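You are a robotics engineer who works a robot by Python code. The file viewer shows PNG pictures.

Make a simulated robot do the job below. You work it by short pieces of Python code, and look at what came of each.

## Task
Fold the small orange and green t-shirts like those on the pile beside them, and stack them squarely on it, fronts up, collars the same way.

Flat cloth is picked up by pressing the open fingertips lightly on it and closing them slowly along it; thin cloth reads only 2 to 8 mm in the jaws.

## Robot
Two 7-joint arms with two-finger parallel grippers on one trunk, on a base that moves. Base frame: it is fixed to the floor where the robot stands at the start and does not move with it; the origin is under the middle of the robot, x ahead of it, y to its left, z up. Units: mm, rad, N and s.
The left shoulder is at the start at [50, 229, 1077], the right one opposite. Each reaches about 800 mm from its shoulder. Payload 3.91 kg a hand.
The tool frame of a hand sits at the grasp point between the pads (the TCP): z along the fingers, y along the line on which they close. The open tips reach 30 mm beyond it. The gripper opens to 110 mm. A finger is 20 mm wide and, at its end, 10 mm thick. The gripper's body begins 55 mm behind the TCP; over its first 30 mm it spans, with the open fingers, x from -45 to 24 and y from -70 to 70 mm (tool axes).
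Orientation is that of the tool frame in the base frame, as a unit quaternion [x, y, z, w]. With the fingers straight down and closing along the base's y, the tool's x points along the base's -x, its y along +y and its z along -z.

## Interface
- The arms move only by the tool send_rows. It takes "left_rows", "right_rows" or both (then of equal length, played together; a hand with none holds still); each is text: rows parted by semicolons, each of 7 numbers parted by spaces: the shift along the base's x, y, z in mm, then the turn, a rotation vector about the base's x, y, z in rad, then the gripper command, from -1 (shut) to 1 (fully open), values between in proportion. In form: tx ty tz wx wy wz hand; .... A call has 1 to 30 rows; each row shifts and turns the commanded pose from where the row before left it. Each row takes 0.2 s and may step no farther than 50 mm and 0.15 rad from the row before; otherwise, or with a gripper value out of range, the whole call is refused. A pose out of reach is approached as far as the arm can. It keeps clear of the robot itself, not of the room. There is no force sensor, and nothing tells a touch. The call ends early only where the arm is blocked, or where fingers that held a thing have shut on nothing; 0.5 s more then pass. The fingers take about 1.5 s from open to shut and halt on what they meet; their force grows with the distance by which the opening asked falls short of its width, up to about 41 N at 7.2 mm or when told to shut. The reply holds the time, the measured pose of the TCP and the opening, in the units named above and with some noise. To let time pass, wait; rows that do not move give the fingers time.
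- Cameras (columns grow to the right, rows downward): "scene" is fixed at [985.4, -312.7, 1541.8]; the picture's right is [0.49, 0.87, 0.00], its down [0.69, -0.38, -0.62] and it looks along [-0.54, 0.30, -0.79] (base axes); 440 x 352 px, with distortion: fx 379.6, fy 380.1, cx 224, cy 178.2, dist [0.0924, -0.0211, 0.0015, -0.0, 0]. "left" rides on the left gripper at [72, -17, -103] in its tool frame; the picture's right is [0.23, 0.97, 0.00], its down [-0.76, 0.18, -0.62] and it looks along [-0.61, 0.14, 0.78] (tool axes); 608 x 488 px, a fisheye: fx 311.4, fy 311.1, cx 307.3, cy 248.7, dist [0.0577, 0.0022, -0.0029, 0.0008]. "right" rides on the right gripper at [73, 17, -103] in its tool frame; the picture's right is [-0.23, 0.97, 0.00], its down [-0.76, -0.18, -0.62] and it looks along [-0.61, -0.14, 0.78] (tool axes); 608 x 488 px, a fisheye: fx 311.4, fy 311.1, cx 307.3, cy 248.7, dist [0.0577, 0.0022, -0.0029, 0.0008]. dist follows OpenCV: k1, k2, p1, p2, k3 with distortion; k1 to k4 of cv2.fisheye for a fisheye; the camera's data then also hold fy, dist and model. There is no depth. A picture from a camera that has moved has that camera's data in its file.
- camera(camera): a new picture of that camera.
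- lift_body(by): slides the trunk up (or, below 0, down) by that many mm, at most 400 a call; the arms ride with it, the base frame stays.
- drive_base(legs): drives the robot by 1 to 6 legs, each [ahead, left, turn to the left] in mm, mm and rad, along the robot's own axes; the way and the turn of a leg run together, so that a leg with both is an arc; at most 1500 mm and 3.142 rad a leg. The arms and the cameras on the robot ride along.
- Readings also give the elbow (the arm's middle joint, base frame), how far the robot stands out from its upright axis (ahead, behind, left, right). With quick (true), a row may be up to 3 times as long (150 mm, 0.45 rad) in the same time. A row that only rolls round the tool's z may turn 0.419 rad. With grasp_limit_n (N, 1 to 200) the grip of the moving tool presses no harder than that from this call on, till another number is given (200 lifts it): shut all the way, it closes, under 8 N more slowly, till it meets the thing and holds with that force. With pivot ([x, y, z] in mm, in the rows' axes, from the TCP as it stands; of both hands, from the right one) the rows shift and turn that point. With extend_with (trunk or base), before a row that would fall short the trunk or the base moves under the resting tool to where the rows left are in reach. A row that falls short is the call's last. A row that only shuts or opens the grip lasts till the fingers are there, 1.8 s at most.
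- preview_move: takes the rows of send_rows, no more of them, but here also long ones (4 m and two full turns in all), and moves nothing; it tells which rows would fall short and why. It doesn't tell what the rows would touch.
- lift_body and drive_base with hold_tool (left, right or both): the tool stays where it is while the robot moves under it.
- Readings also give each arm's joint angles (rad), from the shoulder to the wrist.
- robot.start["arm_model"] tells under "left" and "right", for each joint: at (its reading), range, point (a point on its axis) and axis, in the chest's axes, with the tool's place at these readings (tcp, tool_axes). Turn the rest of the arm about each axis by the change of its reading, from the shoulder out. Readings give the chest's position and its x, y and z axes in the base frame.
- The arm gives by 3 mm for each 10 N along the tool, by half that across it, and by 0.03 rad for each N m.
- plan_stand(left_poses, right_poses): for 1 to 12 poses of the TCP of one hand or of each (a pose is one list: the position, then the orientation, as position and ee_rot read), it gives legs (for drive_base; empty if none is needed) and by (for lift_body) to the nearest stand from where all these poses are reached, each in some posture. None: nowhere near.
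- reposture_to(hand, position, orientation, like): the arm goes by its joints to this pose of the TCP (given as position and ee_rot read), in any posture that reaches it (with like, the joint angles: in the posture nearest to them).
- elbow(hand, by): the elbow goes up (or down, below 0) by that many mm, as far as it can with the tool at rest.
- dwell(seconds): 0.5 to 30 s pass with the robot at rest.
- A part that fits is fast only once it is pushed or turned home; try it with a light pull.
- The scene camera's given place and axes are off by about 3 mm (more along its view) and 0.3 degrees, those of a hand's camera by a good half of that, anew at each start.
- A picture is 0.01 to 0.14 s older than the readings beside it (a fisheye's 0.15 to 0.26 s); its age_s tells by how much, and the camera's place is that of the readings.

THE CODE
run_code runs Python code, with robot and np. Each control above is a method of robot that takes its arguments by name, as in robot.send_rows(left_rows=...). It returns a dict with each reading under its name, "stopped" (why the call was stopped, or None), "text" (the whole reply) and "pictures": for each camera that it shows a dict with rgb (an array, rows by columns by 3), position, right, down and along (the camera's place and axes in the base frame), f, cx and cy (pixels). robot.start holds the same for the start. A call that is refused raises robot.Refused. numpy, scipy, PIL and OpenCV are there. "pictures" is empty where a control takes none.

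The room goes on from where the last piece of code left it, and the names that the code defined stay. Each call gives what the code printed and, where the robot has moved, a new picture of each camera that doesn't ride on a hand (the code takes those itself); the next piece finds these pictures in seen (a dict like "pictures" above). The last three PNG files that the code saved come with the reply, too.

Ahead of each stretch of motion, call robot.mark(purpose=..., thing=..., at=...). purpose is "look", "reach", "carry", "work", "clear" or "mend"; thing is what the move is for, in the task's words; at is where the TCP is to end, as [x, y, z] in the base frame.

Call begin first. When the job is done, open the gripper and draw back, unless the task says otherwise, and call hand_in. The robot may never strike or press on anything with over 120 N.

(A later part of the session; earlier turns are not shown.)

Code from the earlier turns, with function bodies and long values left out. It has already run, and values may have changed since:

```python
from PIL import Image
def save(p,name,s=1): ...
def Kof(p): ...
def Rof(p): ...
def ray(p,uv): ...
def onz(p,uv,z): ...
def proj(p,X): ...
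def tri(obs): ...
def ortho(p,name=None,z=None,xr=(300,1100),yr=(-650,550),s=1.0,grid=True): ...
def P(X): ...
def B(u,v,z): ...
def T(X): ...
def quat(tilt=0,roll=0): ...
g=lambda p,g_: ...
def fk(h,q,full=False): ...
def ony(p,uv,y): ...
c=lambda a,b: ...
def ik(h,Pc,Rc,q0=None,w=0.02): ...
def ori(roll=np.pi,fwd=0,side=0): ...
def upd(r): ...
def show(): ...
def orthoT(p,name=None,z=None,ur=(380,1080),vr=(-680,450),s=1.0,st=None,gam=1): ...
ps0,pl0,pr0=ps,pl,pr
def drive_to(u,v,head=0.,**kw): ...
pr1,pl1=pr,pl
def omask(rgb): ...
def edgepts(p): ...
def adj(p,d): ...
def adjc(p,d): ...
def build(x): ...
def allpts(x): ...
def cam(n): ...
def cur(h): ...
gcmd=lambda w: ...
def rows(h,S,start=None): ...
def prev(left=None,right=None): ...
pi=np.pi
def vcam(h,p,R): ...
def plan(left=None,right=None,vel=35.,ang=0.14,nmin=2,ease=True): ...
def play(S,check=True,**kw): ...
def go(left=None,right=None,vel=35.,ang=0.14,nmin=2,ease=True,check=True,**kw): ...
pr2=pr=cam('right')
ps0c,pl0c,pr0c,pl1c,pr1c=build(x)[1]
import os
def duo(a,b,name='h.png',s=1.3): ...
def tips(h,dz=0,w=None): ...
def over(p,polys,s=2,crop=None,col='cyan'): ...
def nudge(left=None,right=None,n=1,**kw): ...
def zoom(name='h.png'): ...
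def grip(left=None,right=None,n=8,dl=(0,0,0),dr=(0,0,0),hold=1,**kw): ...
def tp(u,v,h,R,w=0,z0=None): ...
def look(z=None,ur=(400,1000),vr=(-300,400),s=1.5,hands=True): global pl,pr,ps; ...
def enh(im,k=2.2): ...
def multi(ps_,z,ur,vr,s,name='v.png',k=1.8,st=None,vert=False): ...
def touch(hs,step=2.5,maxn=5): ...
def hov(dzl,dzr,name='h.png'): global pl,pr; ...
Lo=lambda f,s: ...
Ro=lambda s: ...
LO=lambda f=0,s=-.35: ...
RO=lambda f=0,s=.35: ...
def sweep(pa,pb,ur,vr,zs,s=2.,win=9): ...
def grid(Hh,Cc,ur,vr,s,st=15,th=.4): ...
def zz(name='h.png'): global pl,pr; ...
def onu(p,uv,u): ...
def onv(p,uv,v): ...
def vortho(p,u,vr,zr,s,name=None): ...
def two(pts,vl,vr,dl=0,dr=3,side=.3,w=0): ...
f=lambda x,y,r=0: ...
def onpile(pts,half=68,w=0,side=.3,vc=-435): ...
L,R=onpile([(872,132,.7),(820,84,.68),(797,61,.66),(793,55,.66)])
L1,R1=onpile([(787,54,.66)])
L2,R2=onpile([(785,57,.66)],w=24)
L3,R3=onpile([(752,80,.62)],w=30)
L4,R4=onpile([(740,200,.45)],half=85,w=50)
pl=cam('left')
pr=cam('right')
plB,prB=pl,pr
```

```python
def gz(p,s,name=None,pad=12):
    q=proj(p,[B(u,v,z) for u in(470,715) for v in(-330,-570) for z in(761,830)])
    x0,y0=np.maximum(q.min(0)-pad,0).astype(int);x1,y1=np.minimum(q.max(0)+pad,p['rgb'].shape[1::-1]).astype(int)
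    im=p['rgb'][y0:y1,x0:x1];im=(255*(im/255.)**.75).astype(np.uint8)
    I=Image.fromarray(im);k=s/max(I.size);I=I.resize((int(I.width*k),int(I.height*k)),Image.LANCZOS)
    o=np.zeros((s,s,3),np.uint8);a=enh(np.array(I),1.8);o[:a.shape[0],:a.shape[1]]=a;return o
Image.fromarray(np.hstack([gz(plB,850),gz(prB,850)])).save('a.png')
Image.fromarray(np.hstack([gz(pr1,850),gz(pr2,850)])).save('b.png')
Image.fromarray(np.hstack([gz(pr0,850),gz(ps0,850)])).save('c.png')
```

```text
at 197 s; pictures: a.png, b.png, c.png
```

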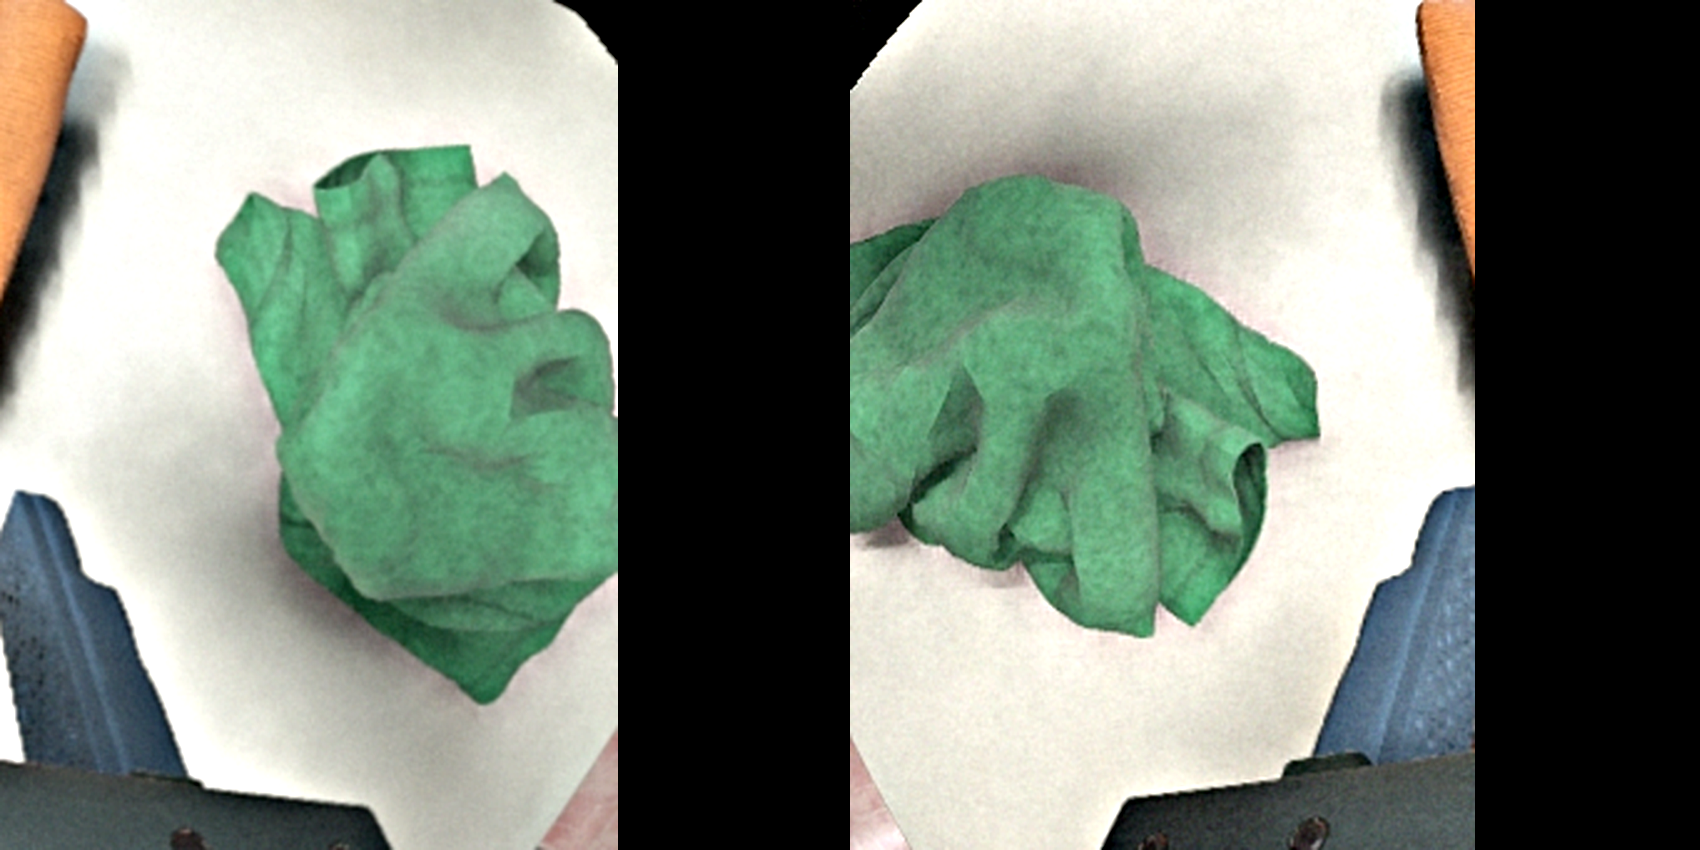

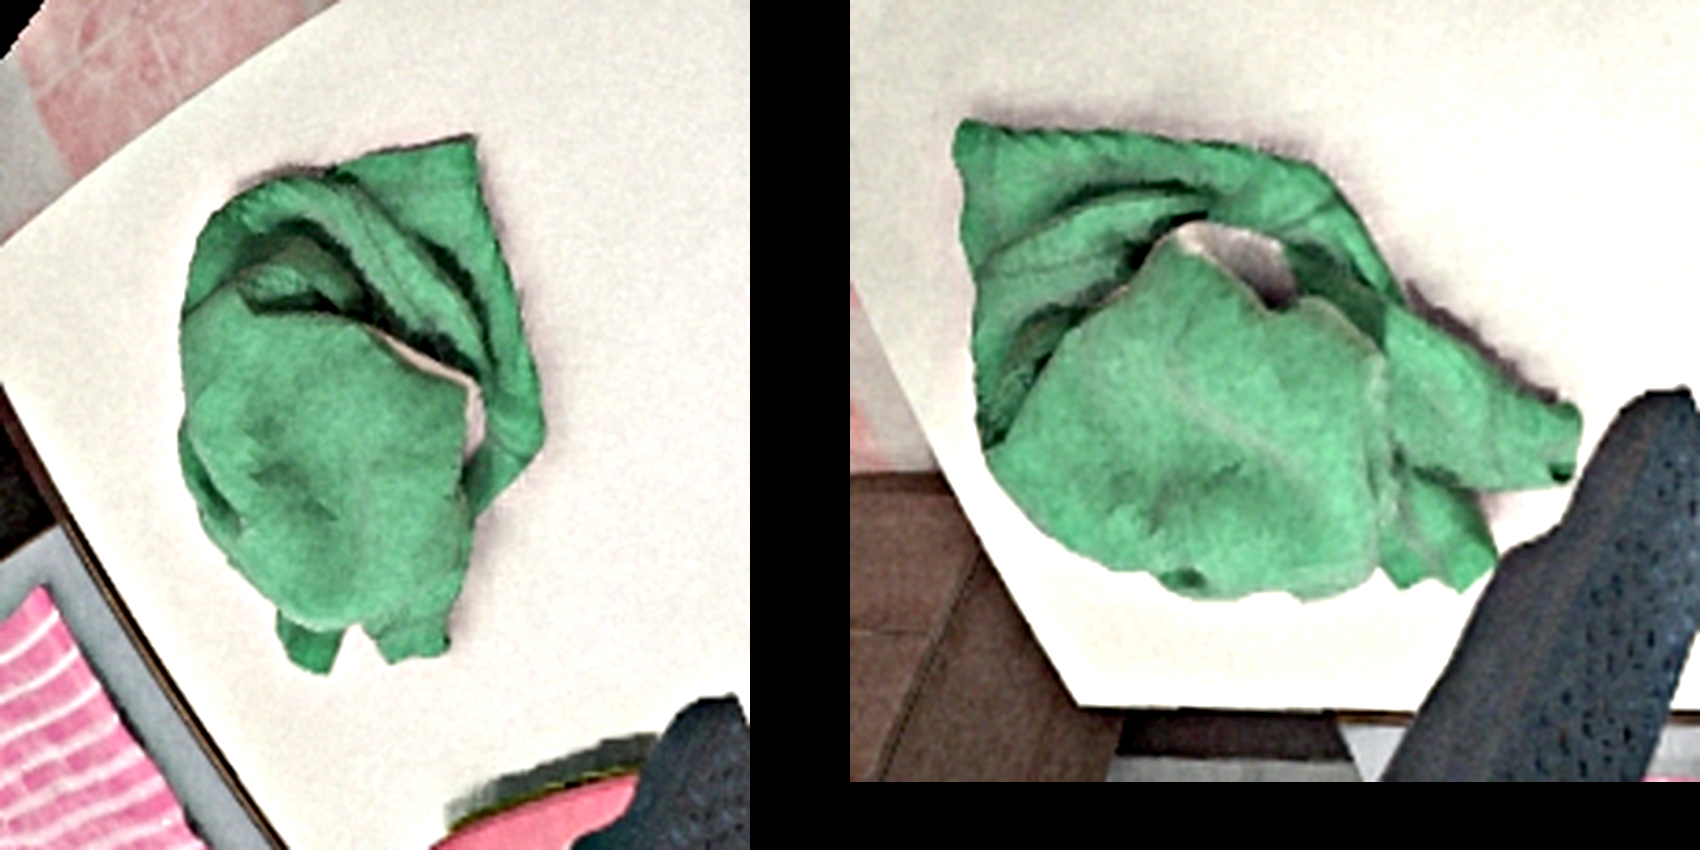

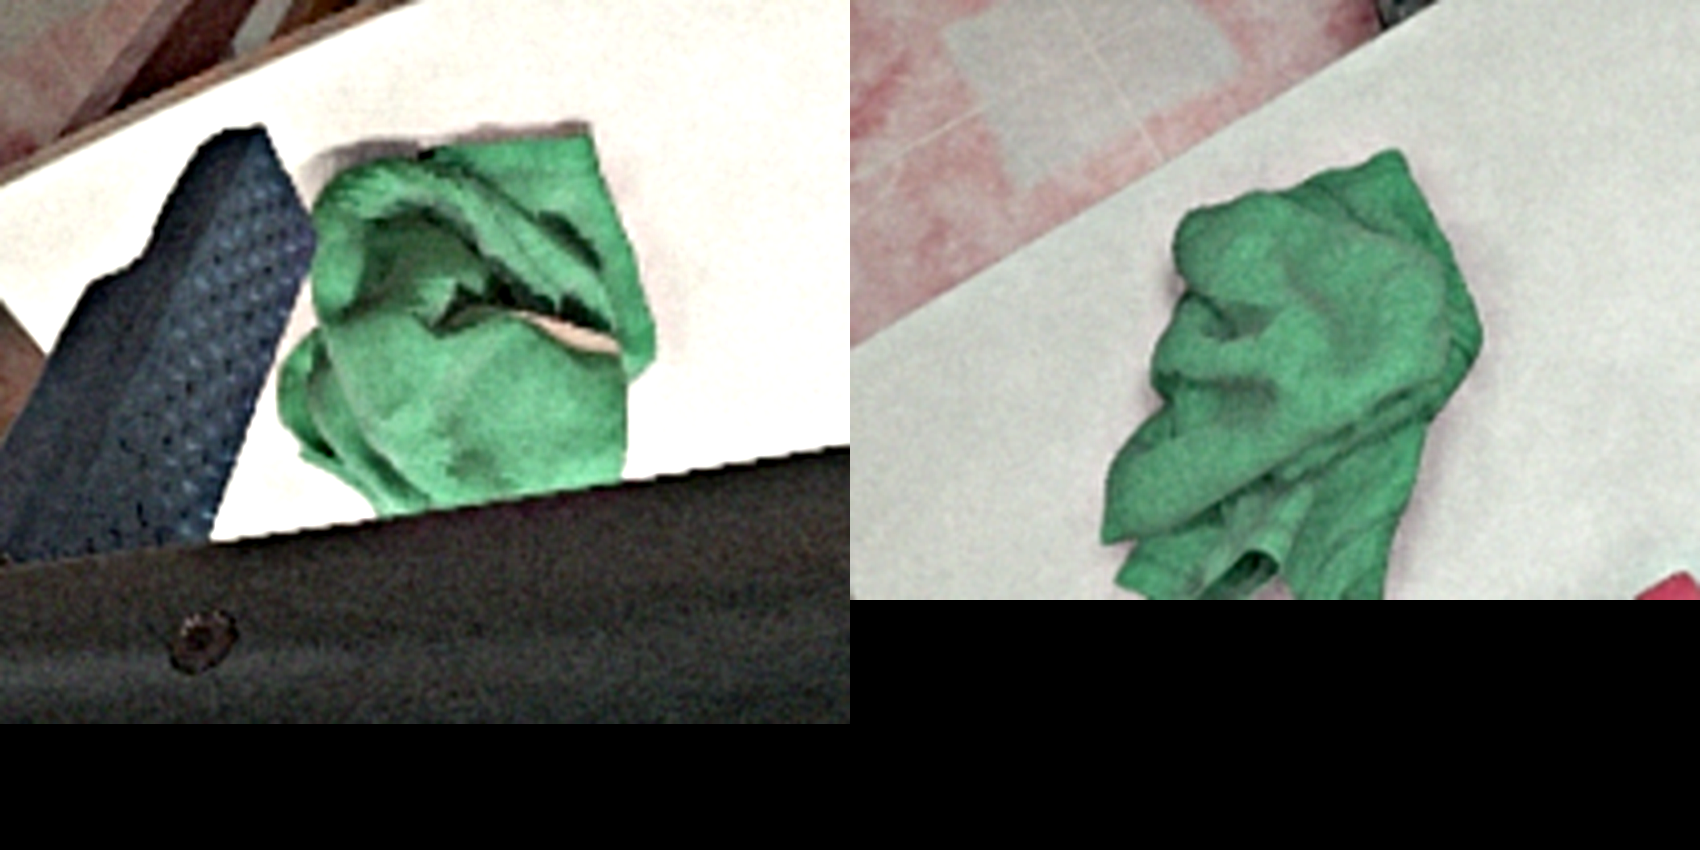

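```python
A=T(tri([(plB,f(720,366)),(pr2,np.array([53/2,290/2])),(ps0c,np.array([368/2.5-.3,610/2.5-.3]))])[0]);print(A)
L=[tp(620,-330,150,ori(2.3,.2,-.1),40),tp(535,-350,95,ori(3.0,0,-.03),32),tp(517,-358,42,ori(pi-.001,0,0),30)]
R=[tp(690,-560,205,RO(.35),50),tp(660,-590,208,RO(.3),50),tp(640,-610,210,RO(.25),50)]
robot.mark(purpose='reach',thing='green t-shirt, hem corner',at=list(B(*L[-1][0])))
r=go(L,R,vel=[32,28,20]);show()
pl=cam('left');pr=cam('right');duo(pl,pr)
Image.fromarray(enh(over(pl,tips('left')+tips('left',-38),4,(140,20,460,280)),1.8)).save('l.png')
```

```text
[ 508.17708047 -340.85002967  771.34684403]
left uvz [ 517.3 -358.4  832.4] w 30.8 z [ 0.   -0.01 -1.  ] x [1. 0. 0.] q [ 2.03 -0.06 -2.08  2.06 -1.35  0.9   1.93] elb [ 582. -127. 1204.]
right uvz [ 633.3 -620.3  997.8] w 50.6 z [ 0.24  0.34 -0.91] x [-0.04  0.94  0.34] q [ 1.65  1.46 -1.32  2.12 -1.28  1.43 -0.88] elb [ 352. -852. 1086.]
base [ 247.5 -322.7    0. ] -0.007 chest [ 250. -318. 1077.] t 200.5 stopped None
at 200 s; pictures: scene, h.png, l.png
```

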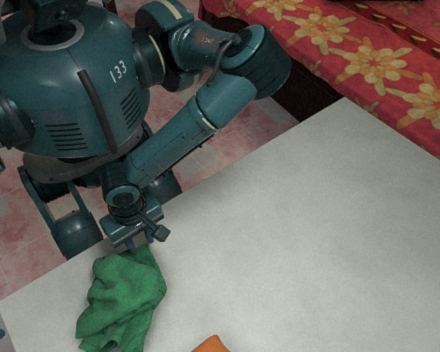

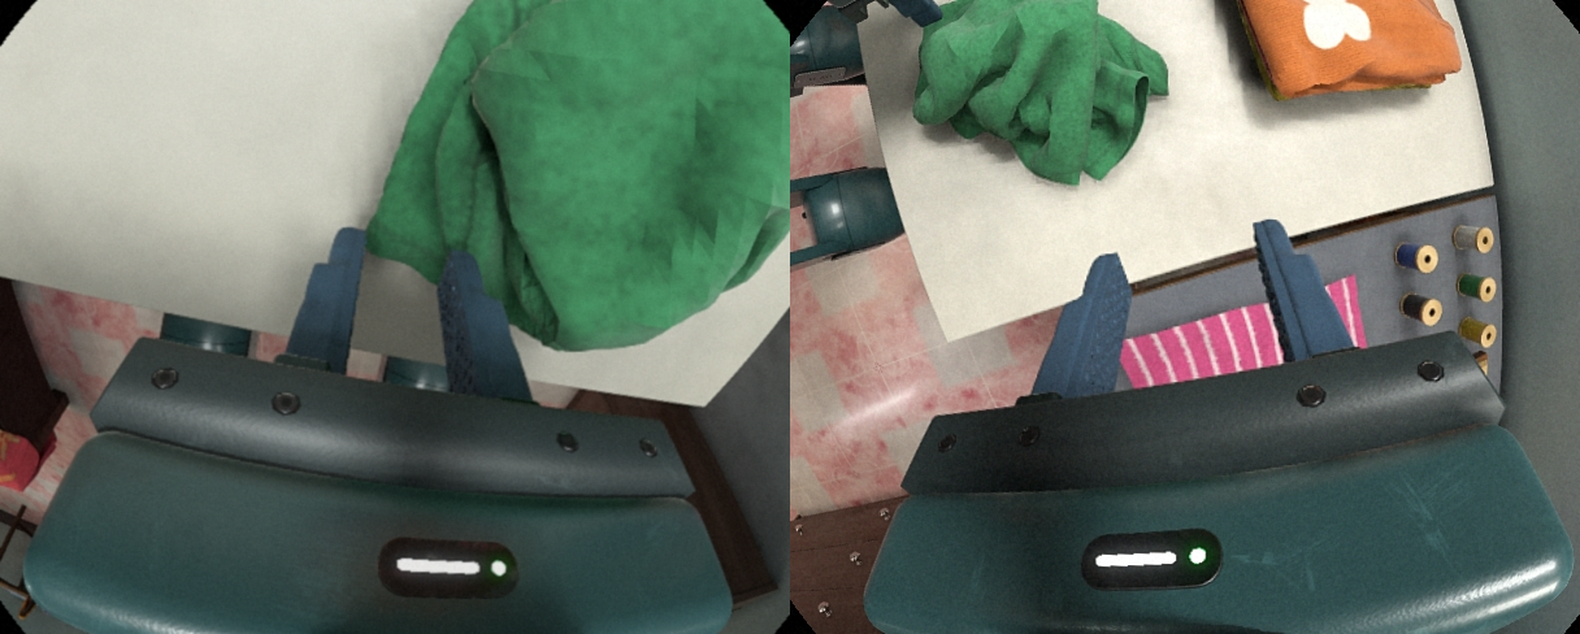

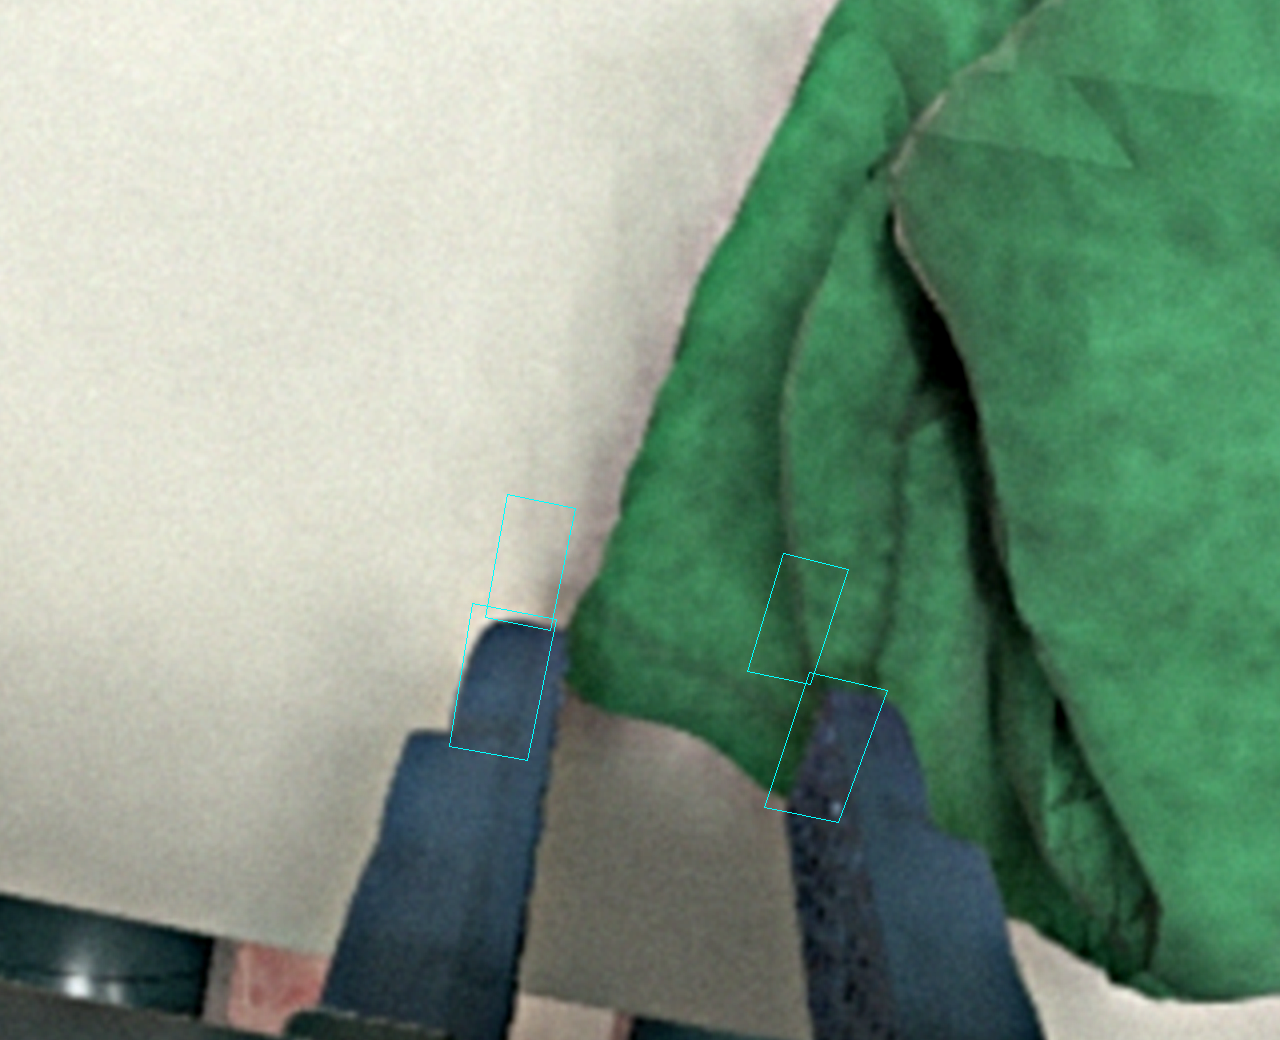

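```python
C1=T(tri([(pr,f(1096,185,1)),(plB,f(713,76)),(prB,f(969,326,1))])[0]);C2=T(tri([(pr,f(1146,76,1)),(plB,f(631,96)),(prB,f(1003,231,1))])[0]);print(C1,C2)
Rr=ori(-pi/2-.4,0,.1)
L=[tp(514,-353,30,ori(pi-.001,0,-.04),28),tp(513,-351,20,ori(pi-.001,0,-.07),28),tp(513,-350,8,ori(pi-.001,0,-.08),28)]
R=[tp(645,-590,150,ori(-pi/2-.15,.15,.25),46),tp(655,-560,100,ori(-pi/2-.3,.05,.15),40),tp(658,-548,62,Rr,36)]
robot.mark(purpose='reach',thing='green t-shirt, both cuffs',at=list(B(*R[-1][0])))
r=go(L,R,vel=[28,24,18]);show()
pl=cam('left');pr=cam('right')
Image.fromarray(enh(np.hstack([over(pl,tips('left'),3,(190,40,450,290)),over(pr,tips('right')+tips('right',-55),3,(120,40,450,290))]),1.8)).save('h.png')
```

```text
[ 606.92366132 -557.8461278   751.19736964] [ 667.98964879 -491.37380963  805.39505643]
left uvz [ 512.9 -348.2  799.3] w 27.8 z [ 0.   -0.08 -1.  ] x [ 1.   -0.01  0.  ] q [ 1.97 -0.05 -2.18  2.11 -1.54  0.77  2.04] elb [ 590. -122. 1188.]
right uvz [ 658.3 -550.6  852.9] w 36.6 z [-0.    0.1  -0.99] x [0.39 0.92 0.1 ] q [ 1.48  1.04 -1.58  2.   -1.59  1.43 -0.22] elb [ 471. -805. 1061.]
base [ 247.5 -322.7    0. ] -0.007 chest [ 250. -317. 1077.] t 202.8 stopped None
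at 204 s; pictures: scene, h.png
```

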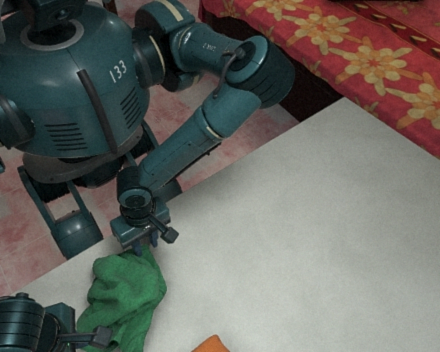

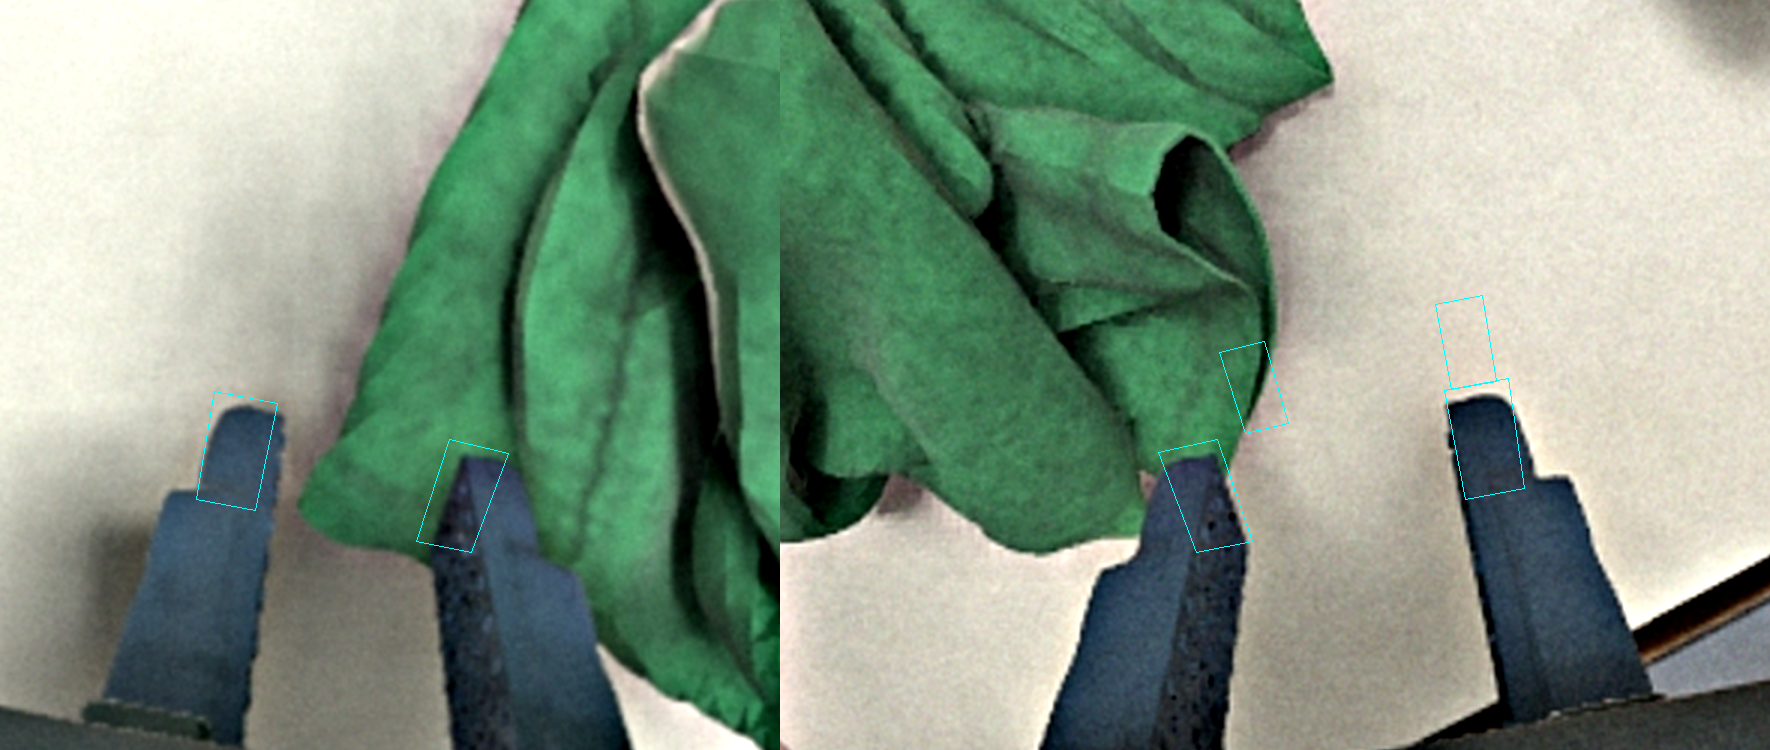

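```python
prC=pr
ur,vr=(590,720),(-590,-440)
o=[]
for z in(770,785):
    multi([prC,prB,plB],z,ur,vr,3.6,name='_m.png',k=1.8,st=20);o.append(np.array(Image.open('_m.png')))
os.remove('_m.png');Image.fromarray(np.vstack(o)).save('v.png')
print(T(prC['position']),T(prB['position']),T(plB['position']))
```

```text
[ 701.44951121 -502.59202464  961.4       ] [ 695.29609322 -495.62456835 1102.6       ] [ 690.79878288 -385.09984623 1103.3       ]
at 204 s; pictures: v.png
```

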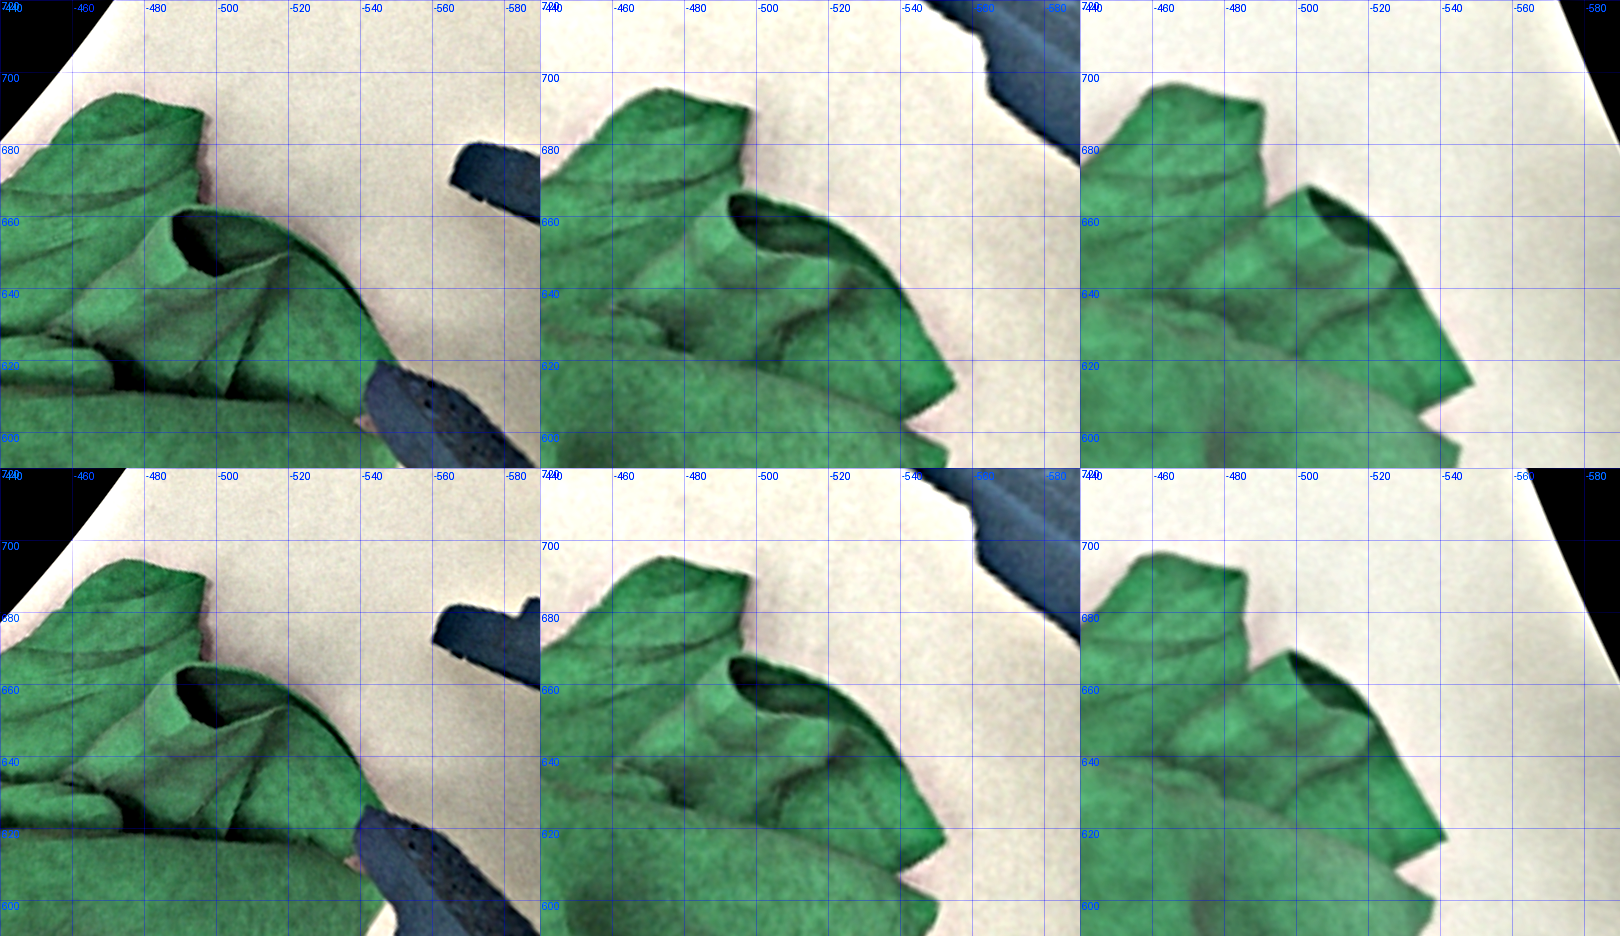

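```python
Rr=ori(-.87,0,0)
R=[tp(654,-500,66,ori(-1.1,0,.02),44),tp(653,-486,55,Rr,44),tp(653,-486,27,Rr,44)]
Rl=ori(pi-.001,0,-.08)
L=[tp(511,-349,7,Rl,28),tp(510,-349,5,Rl,28),tp(510,-349,3,Rl,28)]
r=go(L,R,vel=[20,12,10]);show()
lag=touch(['left'],2.5)
pl=cam('left');pr=cam('right')
Image.fromarray(enh(np.hstack([over(pl,tips('left'),3,(190,40,450,290)),over(pr,tips('right'),3,(150,40,450,290))]),1.8)).save('h.png')
```

```text
left uvz [ 510.1 -346.3  794.3] w 27.8 z [-0.   -0.08 -1.  ] x [ 1.  0. -0.] q [ 1.96 -0.05 -2.2   2.12 -1.57  0.76  2.07] elb [ 591. -122. 1185.]
right uvz [ 652.2 -486.2  817.5] w 42.6 z [ 0. -0. -1.] x [-0.65  0.76 -0.  ] q [ 1.44  0.8  -1.66  1.99 -1.73  1.45 -1.07] elb [ 527. -756. 1047.]
base [ 247.5 -322.7    0. ] -0.007 chest [ 250. -317. 1078.] t 209.4 stopped None
{'left': (792.0, 0.2)}
{'left': (790.0, 0.7)}
{'left': (789.9, 3.1)}
at 212 s; pictures: scene, h.png
```

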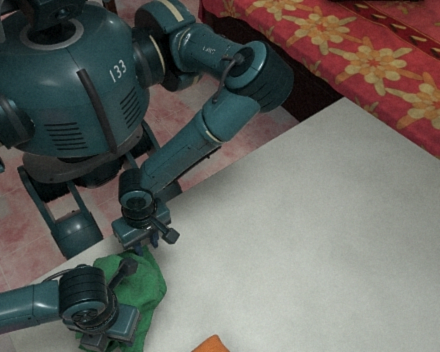

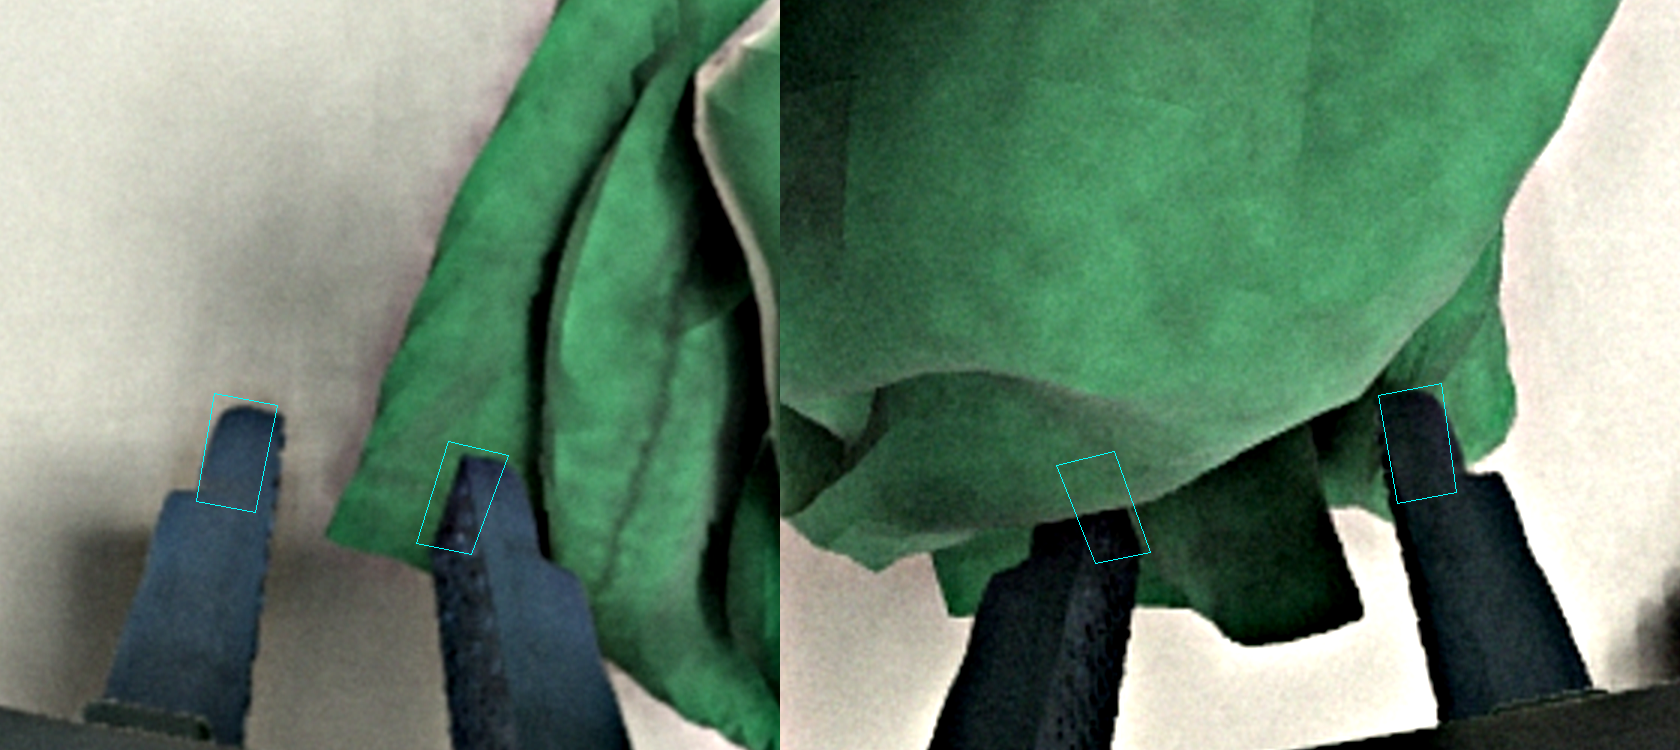

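```python
r=grip(0,0,n=8,dl=(0,-9,-.5),dr=(0,0,-2),hold=2);show()
pl=cam('left');pr=cam('right')
Image.fromarray(enh(np.hstack([over(pl,[],3,(190,40,450,290)),over(pr,[],3,(150,40,450,290))]),1.8)).save('h.png')
```

```text
left uvz [ 510.5 -354.5  790.2] w 2.4 z [-0.   -0.08 -1.  ] x [ 1.  0. -0.] q [ 1.94 -0.07 -2.19  2.09 -1.57  0.76  2.06] elb [ 591. -129. 1179.]
right uvz [ 651.8 -485.9  816.5] w 2.4 z [ 0. -0. -1.] x [-0.65  0.76 -0.01] q [ 1.44  0.8  -1.66  1.99 -1.73  1.45 -1.07] elb [ 527. -755. 1047.]
base [ 247.5 -322.7    0. ] -0.007 chest [ 249. -317. 1078.] t 216.7 stopped None
at 217 s; pictures: scene, h.png
```

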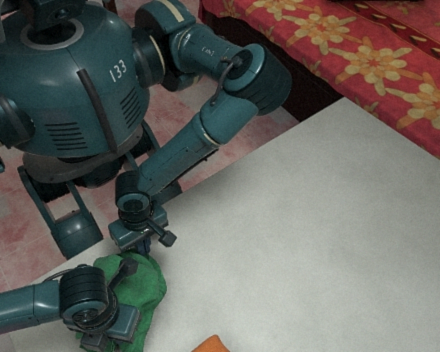

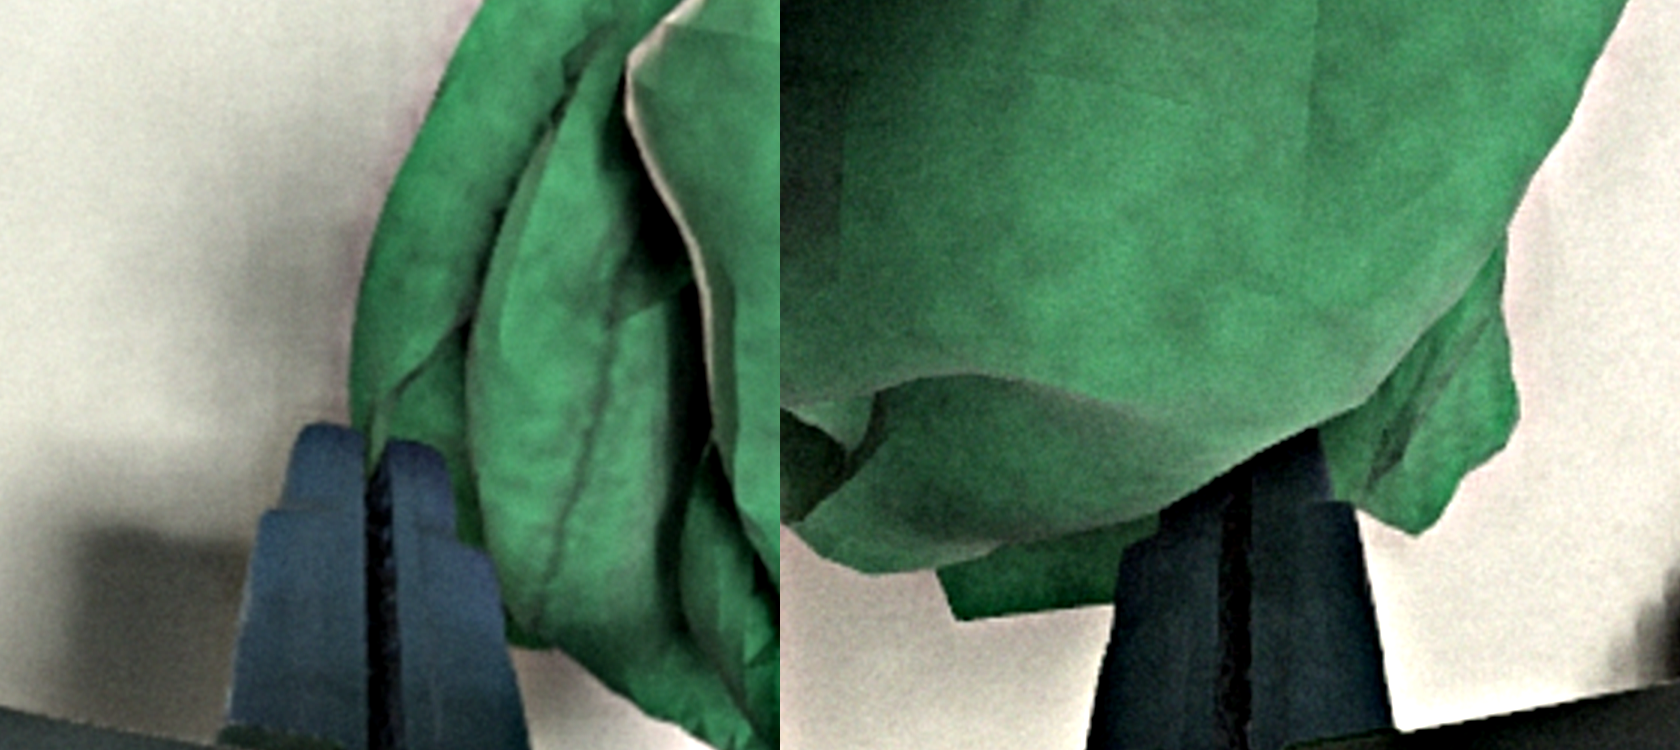

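```python
L=[tp(515,-335,70,ori(2.8,0,-.12)),tp(545,-250,220,ori(2.1,0,-.3)),tp(570,-150,440,ori(pi/2,.1,-.5))]
R=[tp(655,-495,100,ori(-1.0,0,.05)),tp(620,-530,240,ori(-1.3,0,.3)),tp(575,-550,440,ori(-pi/2,.1,.5))]
robot.mark(purpose='work',thing='green t-shirt, spread it out',at=list(B(*R[-1][0])))
r=go(L,R,vel=26);show()
ps=cam('scene');pl=cam('left');pr=cam('right');duo(pl,pr);save(ps,'s.png',2.5)
```

```text
left uvz [ 566.6 -136.3 1222.9] w 2.3 z [ 0.1  -0.48 -0.87] x [-0.02 -0.88  0.48] q [ 2.39  1.02 -1.47  1.85 -0.7   1.66 -0.43] elb [ 424.  163. 1210.]
right uvz [ 572.8 -564.8 1227.3] w 2.4 z [ 0.1   0.48 -0.87] x [-0.03  0.87  0.48] q [ 2.12  1.09 -1.13  1.75 -0.78  1.89 -0.48] elb [ 429. -813. 1168.]
base [ 247.5 -322.7    0. ] -0.007 chest [ 250. -317. 1077.] t 221.5 stopped None
at 223 s; pictures: scene, h.png, s.png
```

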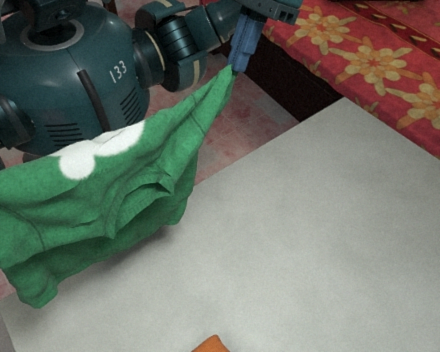

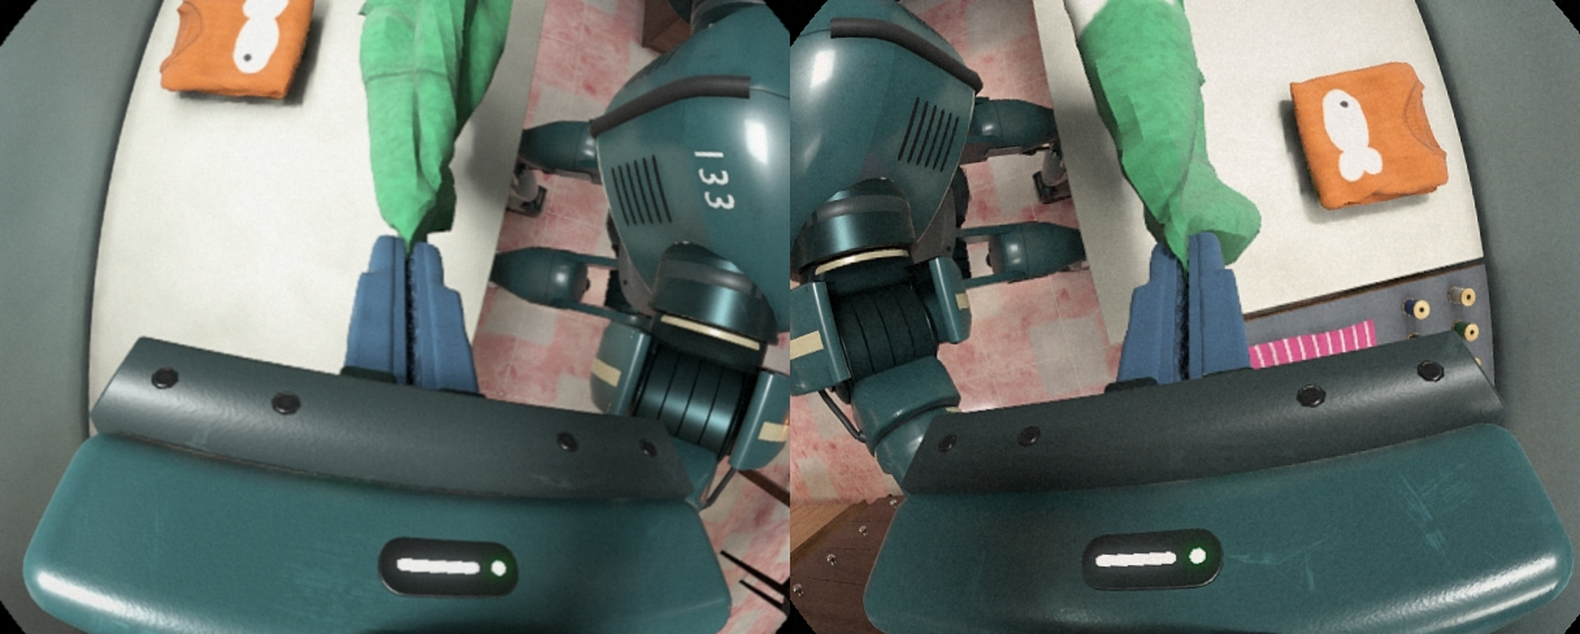

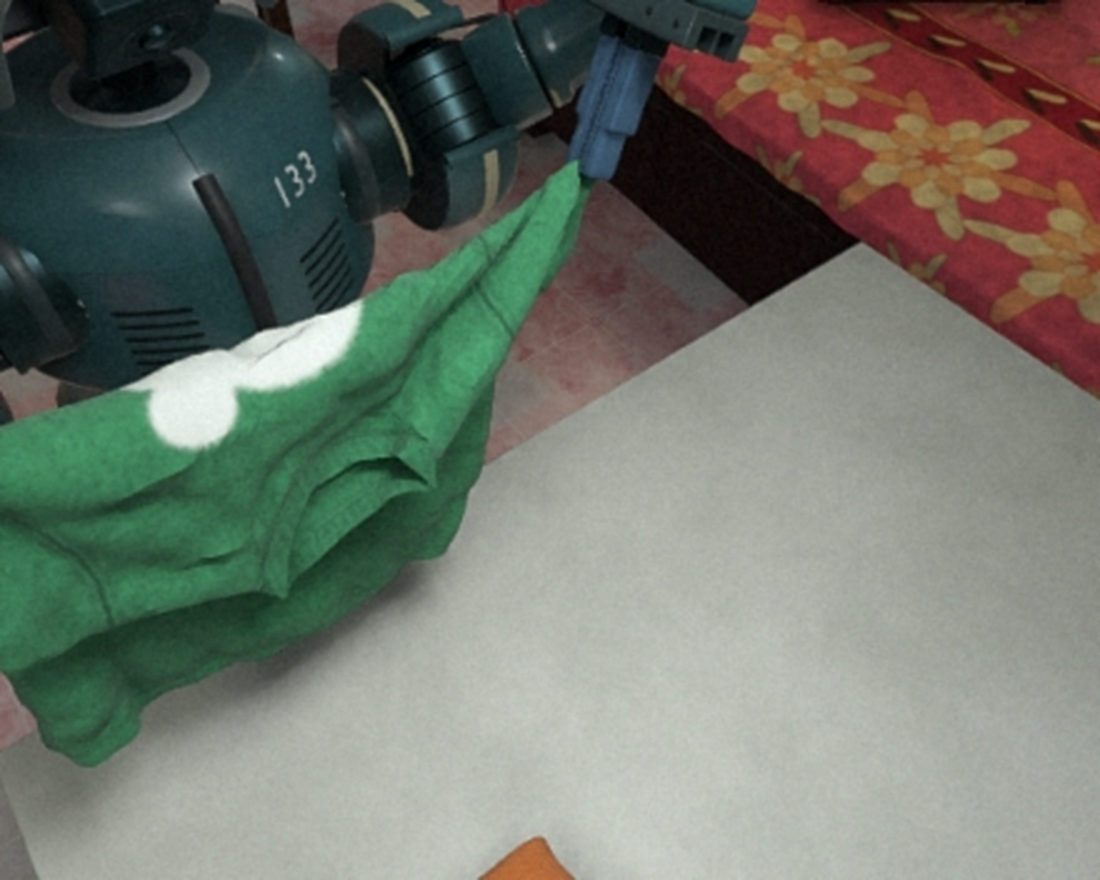

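```python
robot.mark(purpose='carry',thing='green t-shirt, to the free part of the table',at=list(B(575,-190,1227)))
r=drive_to(250,50);show()
ps=cam('scene');pl=cam('left');pr=cam('right');duo(pl,pr);save({'rgb':enh(ps['rgb'][0:260,150:440],1.6)},'s.png',4)
```

```text
left uvz [ 566.2  240.3 1222.5] w 2.3 z [ 0.1  -0.48 -0.87] x [-0.02 -0.88  0.48] q [ 2.39  1.02 -1.47  1.85 -0.7   1.66 -0.43] elb [ 421.  540. 1210.]
right uvz [ 576.  -188.  1226.9] w 2.4 z [ 0.09  0.48 -0.87] x [-0.03  0.87  0.48] q [ 2.12  1.09 -1.13  1.75 -0.78  1.89 -0.48] elb [ 435. -437. 1168.]
base [248.4  59.    0. ] 0.003 chest [ 251.   56. 1077.] t 226.8 stopped None
at 228 s; pictures: scene, h.png, s.png
```

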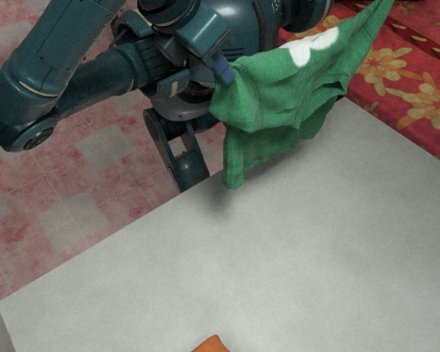

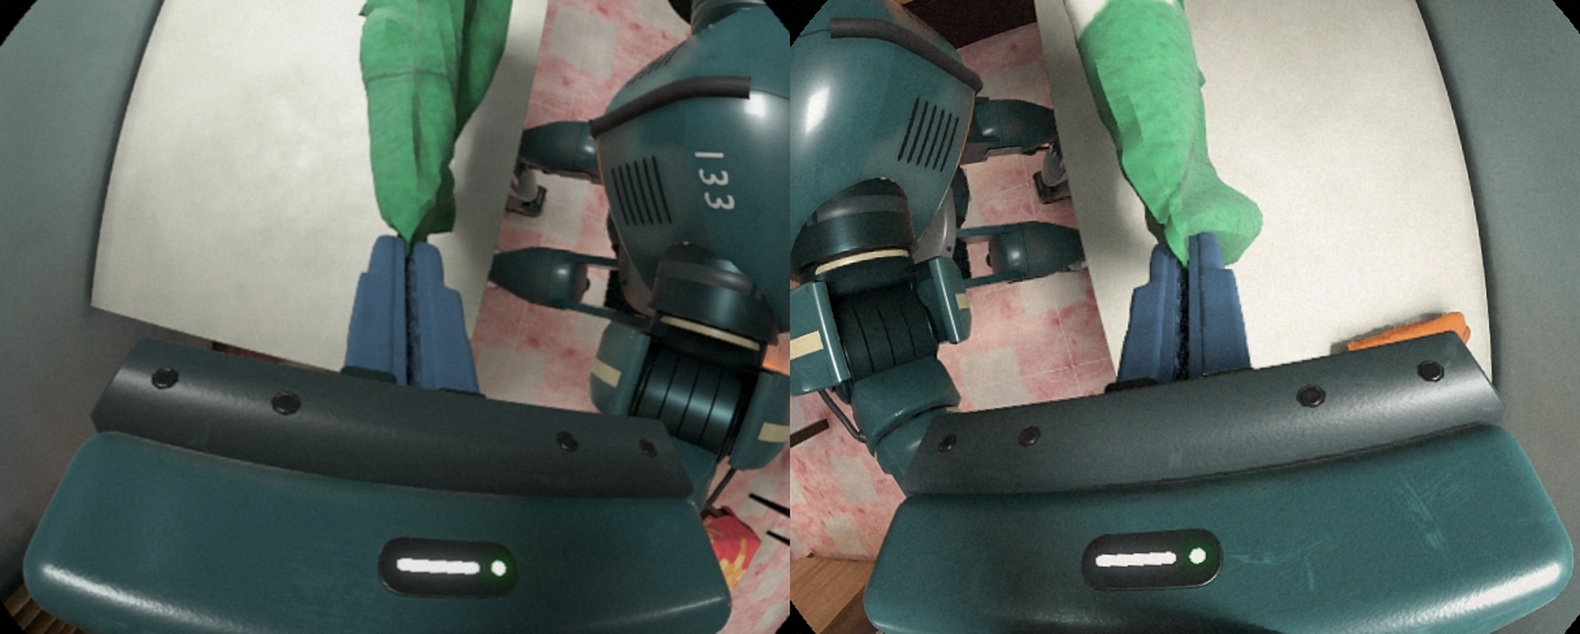

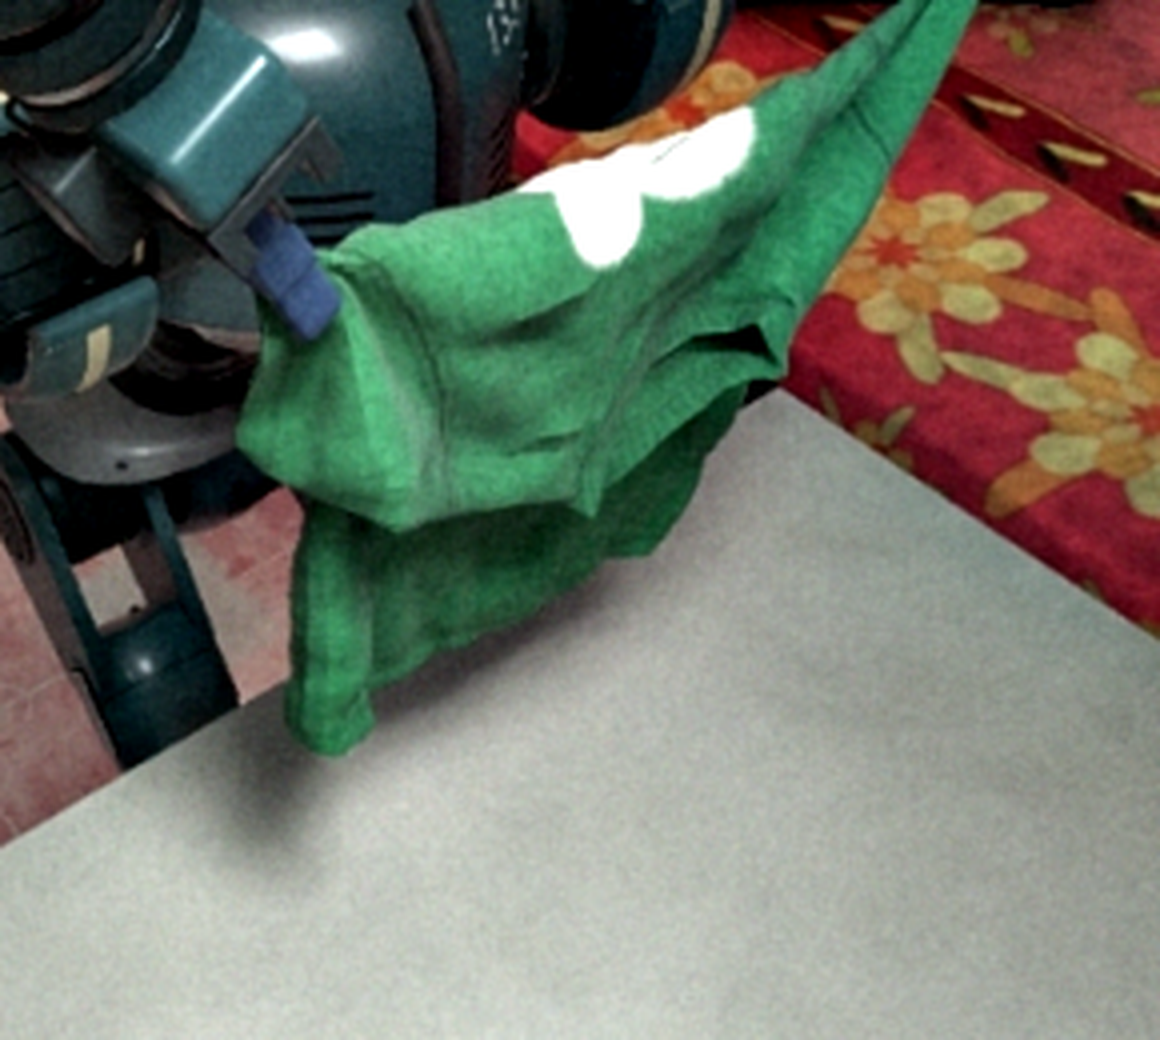

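```python
L=[tp(800,250,440,LO(.55,-.45)),tp(975,252,368,LO(.88,-.35)),tp(900,252,292,LO(.8,-.35)),tp(760,252,165,LO(.6,-.35))]
R=[tp(800,-183,395,RO(.55,.45)),tp(975,-186,308,RO(.88,.35)),tp(912,-186,238,RO(.8,.35)),tp(800,-186,125,RO(.6,.35))]
robot.mark(purpose='work',thing='green t-shirt, lay it out',at=list(B(675,-190,810)))
r=go(L,R,vel=[32,28,26,26]);show();look(ur=(400,1060),vr=(-350,400),s=1.3)
```

```text
left uvz [743.2 261.9 948.6] w 2.0 z [ 0.56 -0.32 -0.77] x [-0.1  -0.94  0.33] q [ 1.88  1.11 -1.87  2.09 -1.82  0.86 -0.46] elb [ 449.  556. 1118.]
right uvz [ 782.7 -194.6  909.1] w 2.4 z [ 0.56  0.32 -0.77] x [-0.1   0.94  0.32] q [ 1.42  1.16 -1.45  1.91 -1.83  0.89 -0.74] elb [ 445. -446. 1057.]
base [248.4  59.2   0. ] 0.003 chest [ 251.   57. 1076.] t 233.3 stopped None
at 234 s; pictures: scene, os.png, h.png
```

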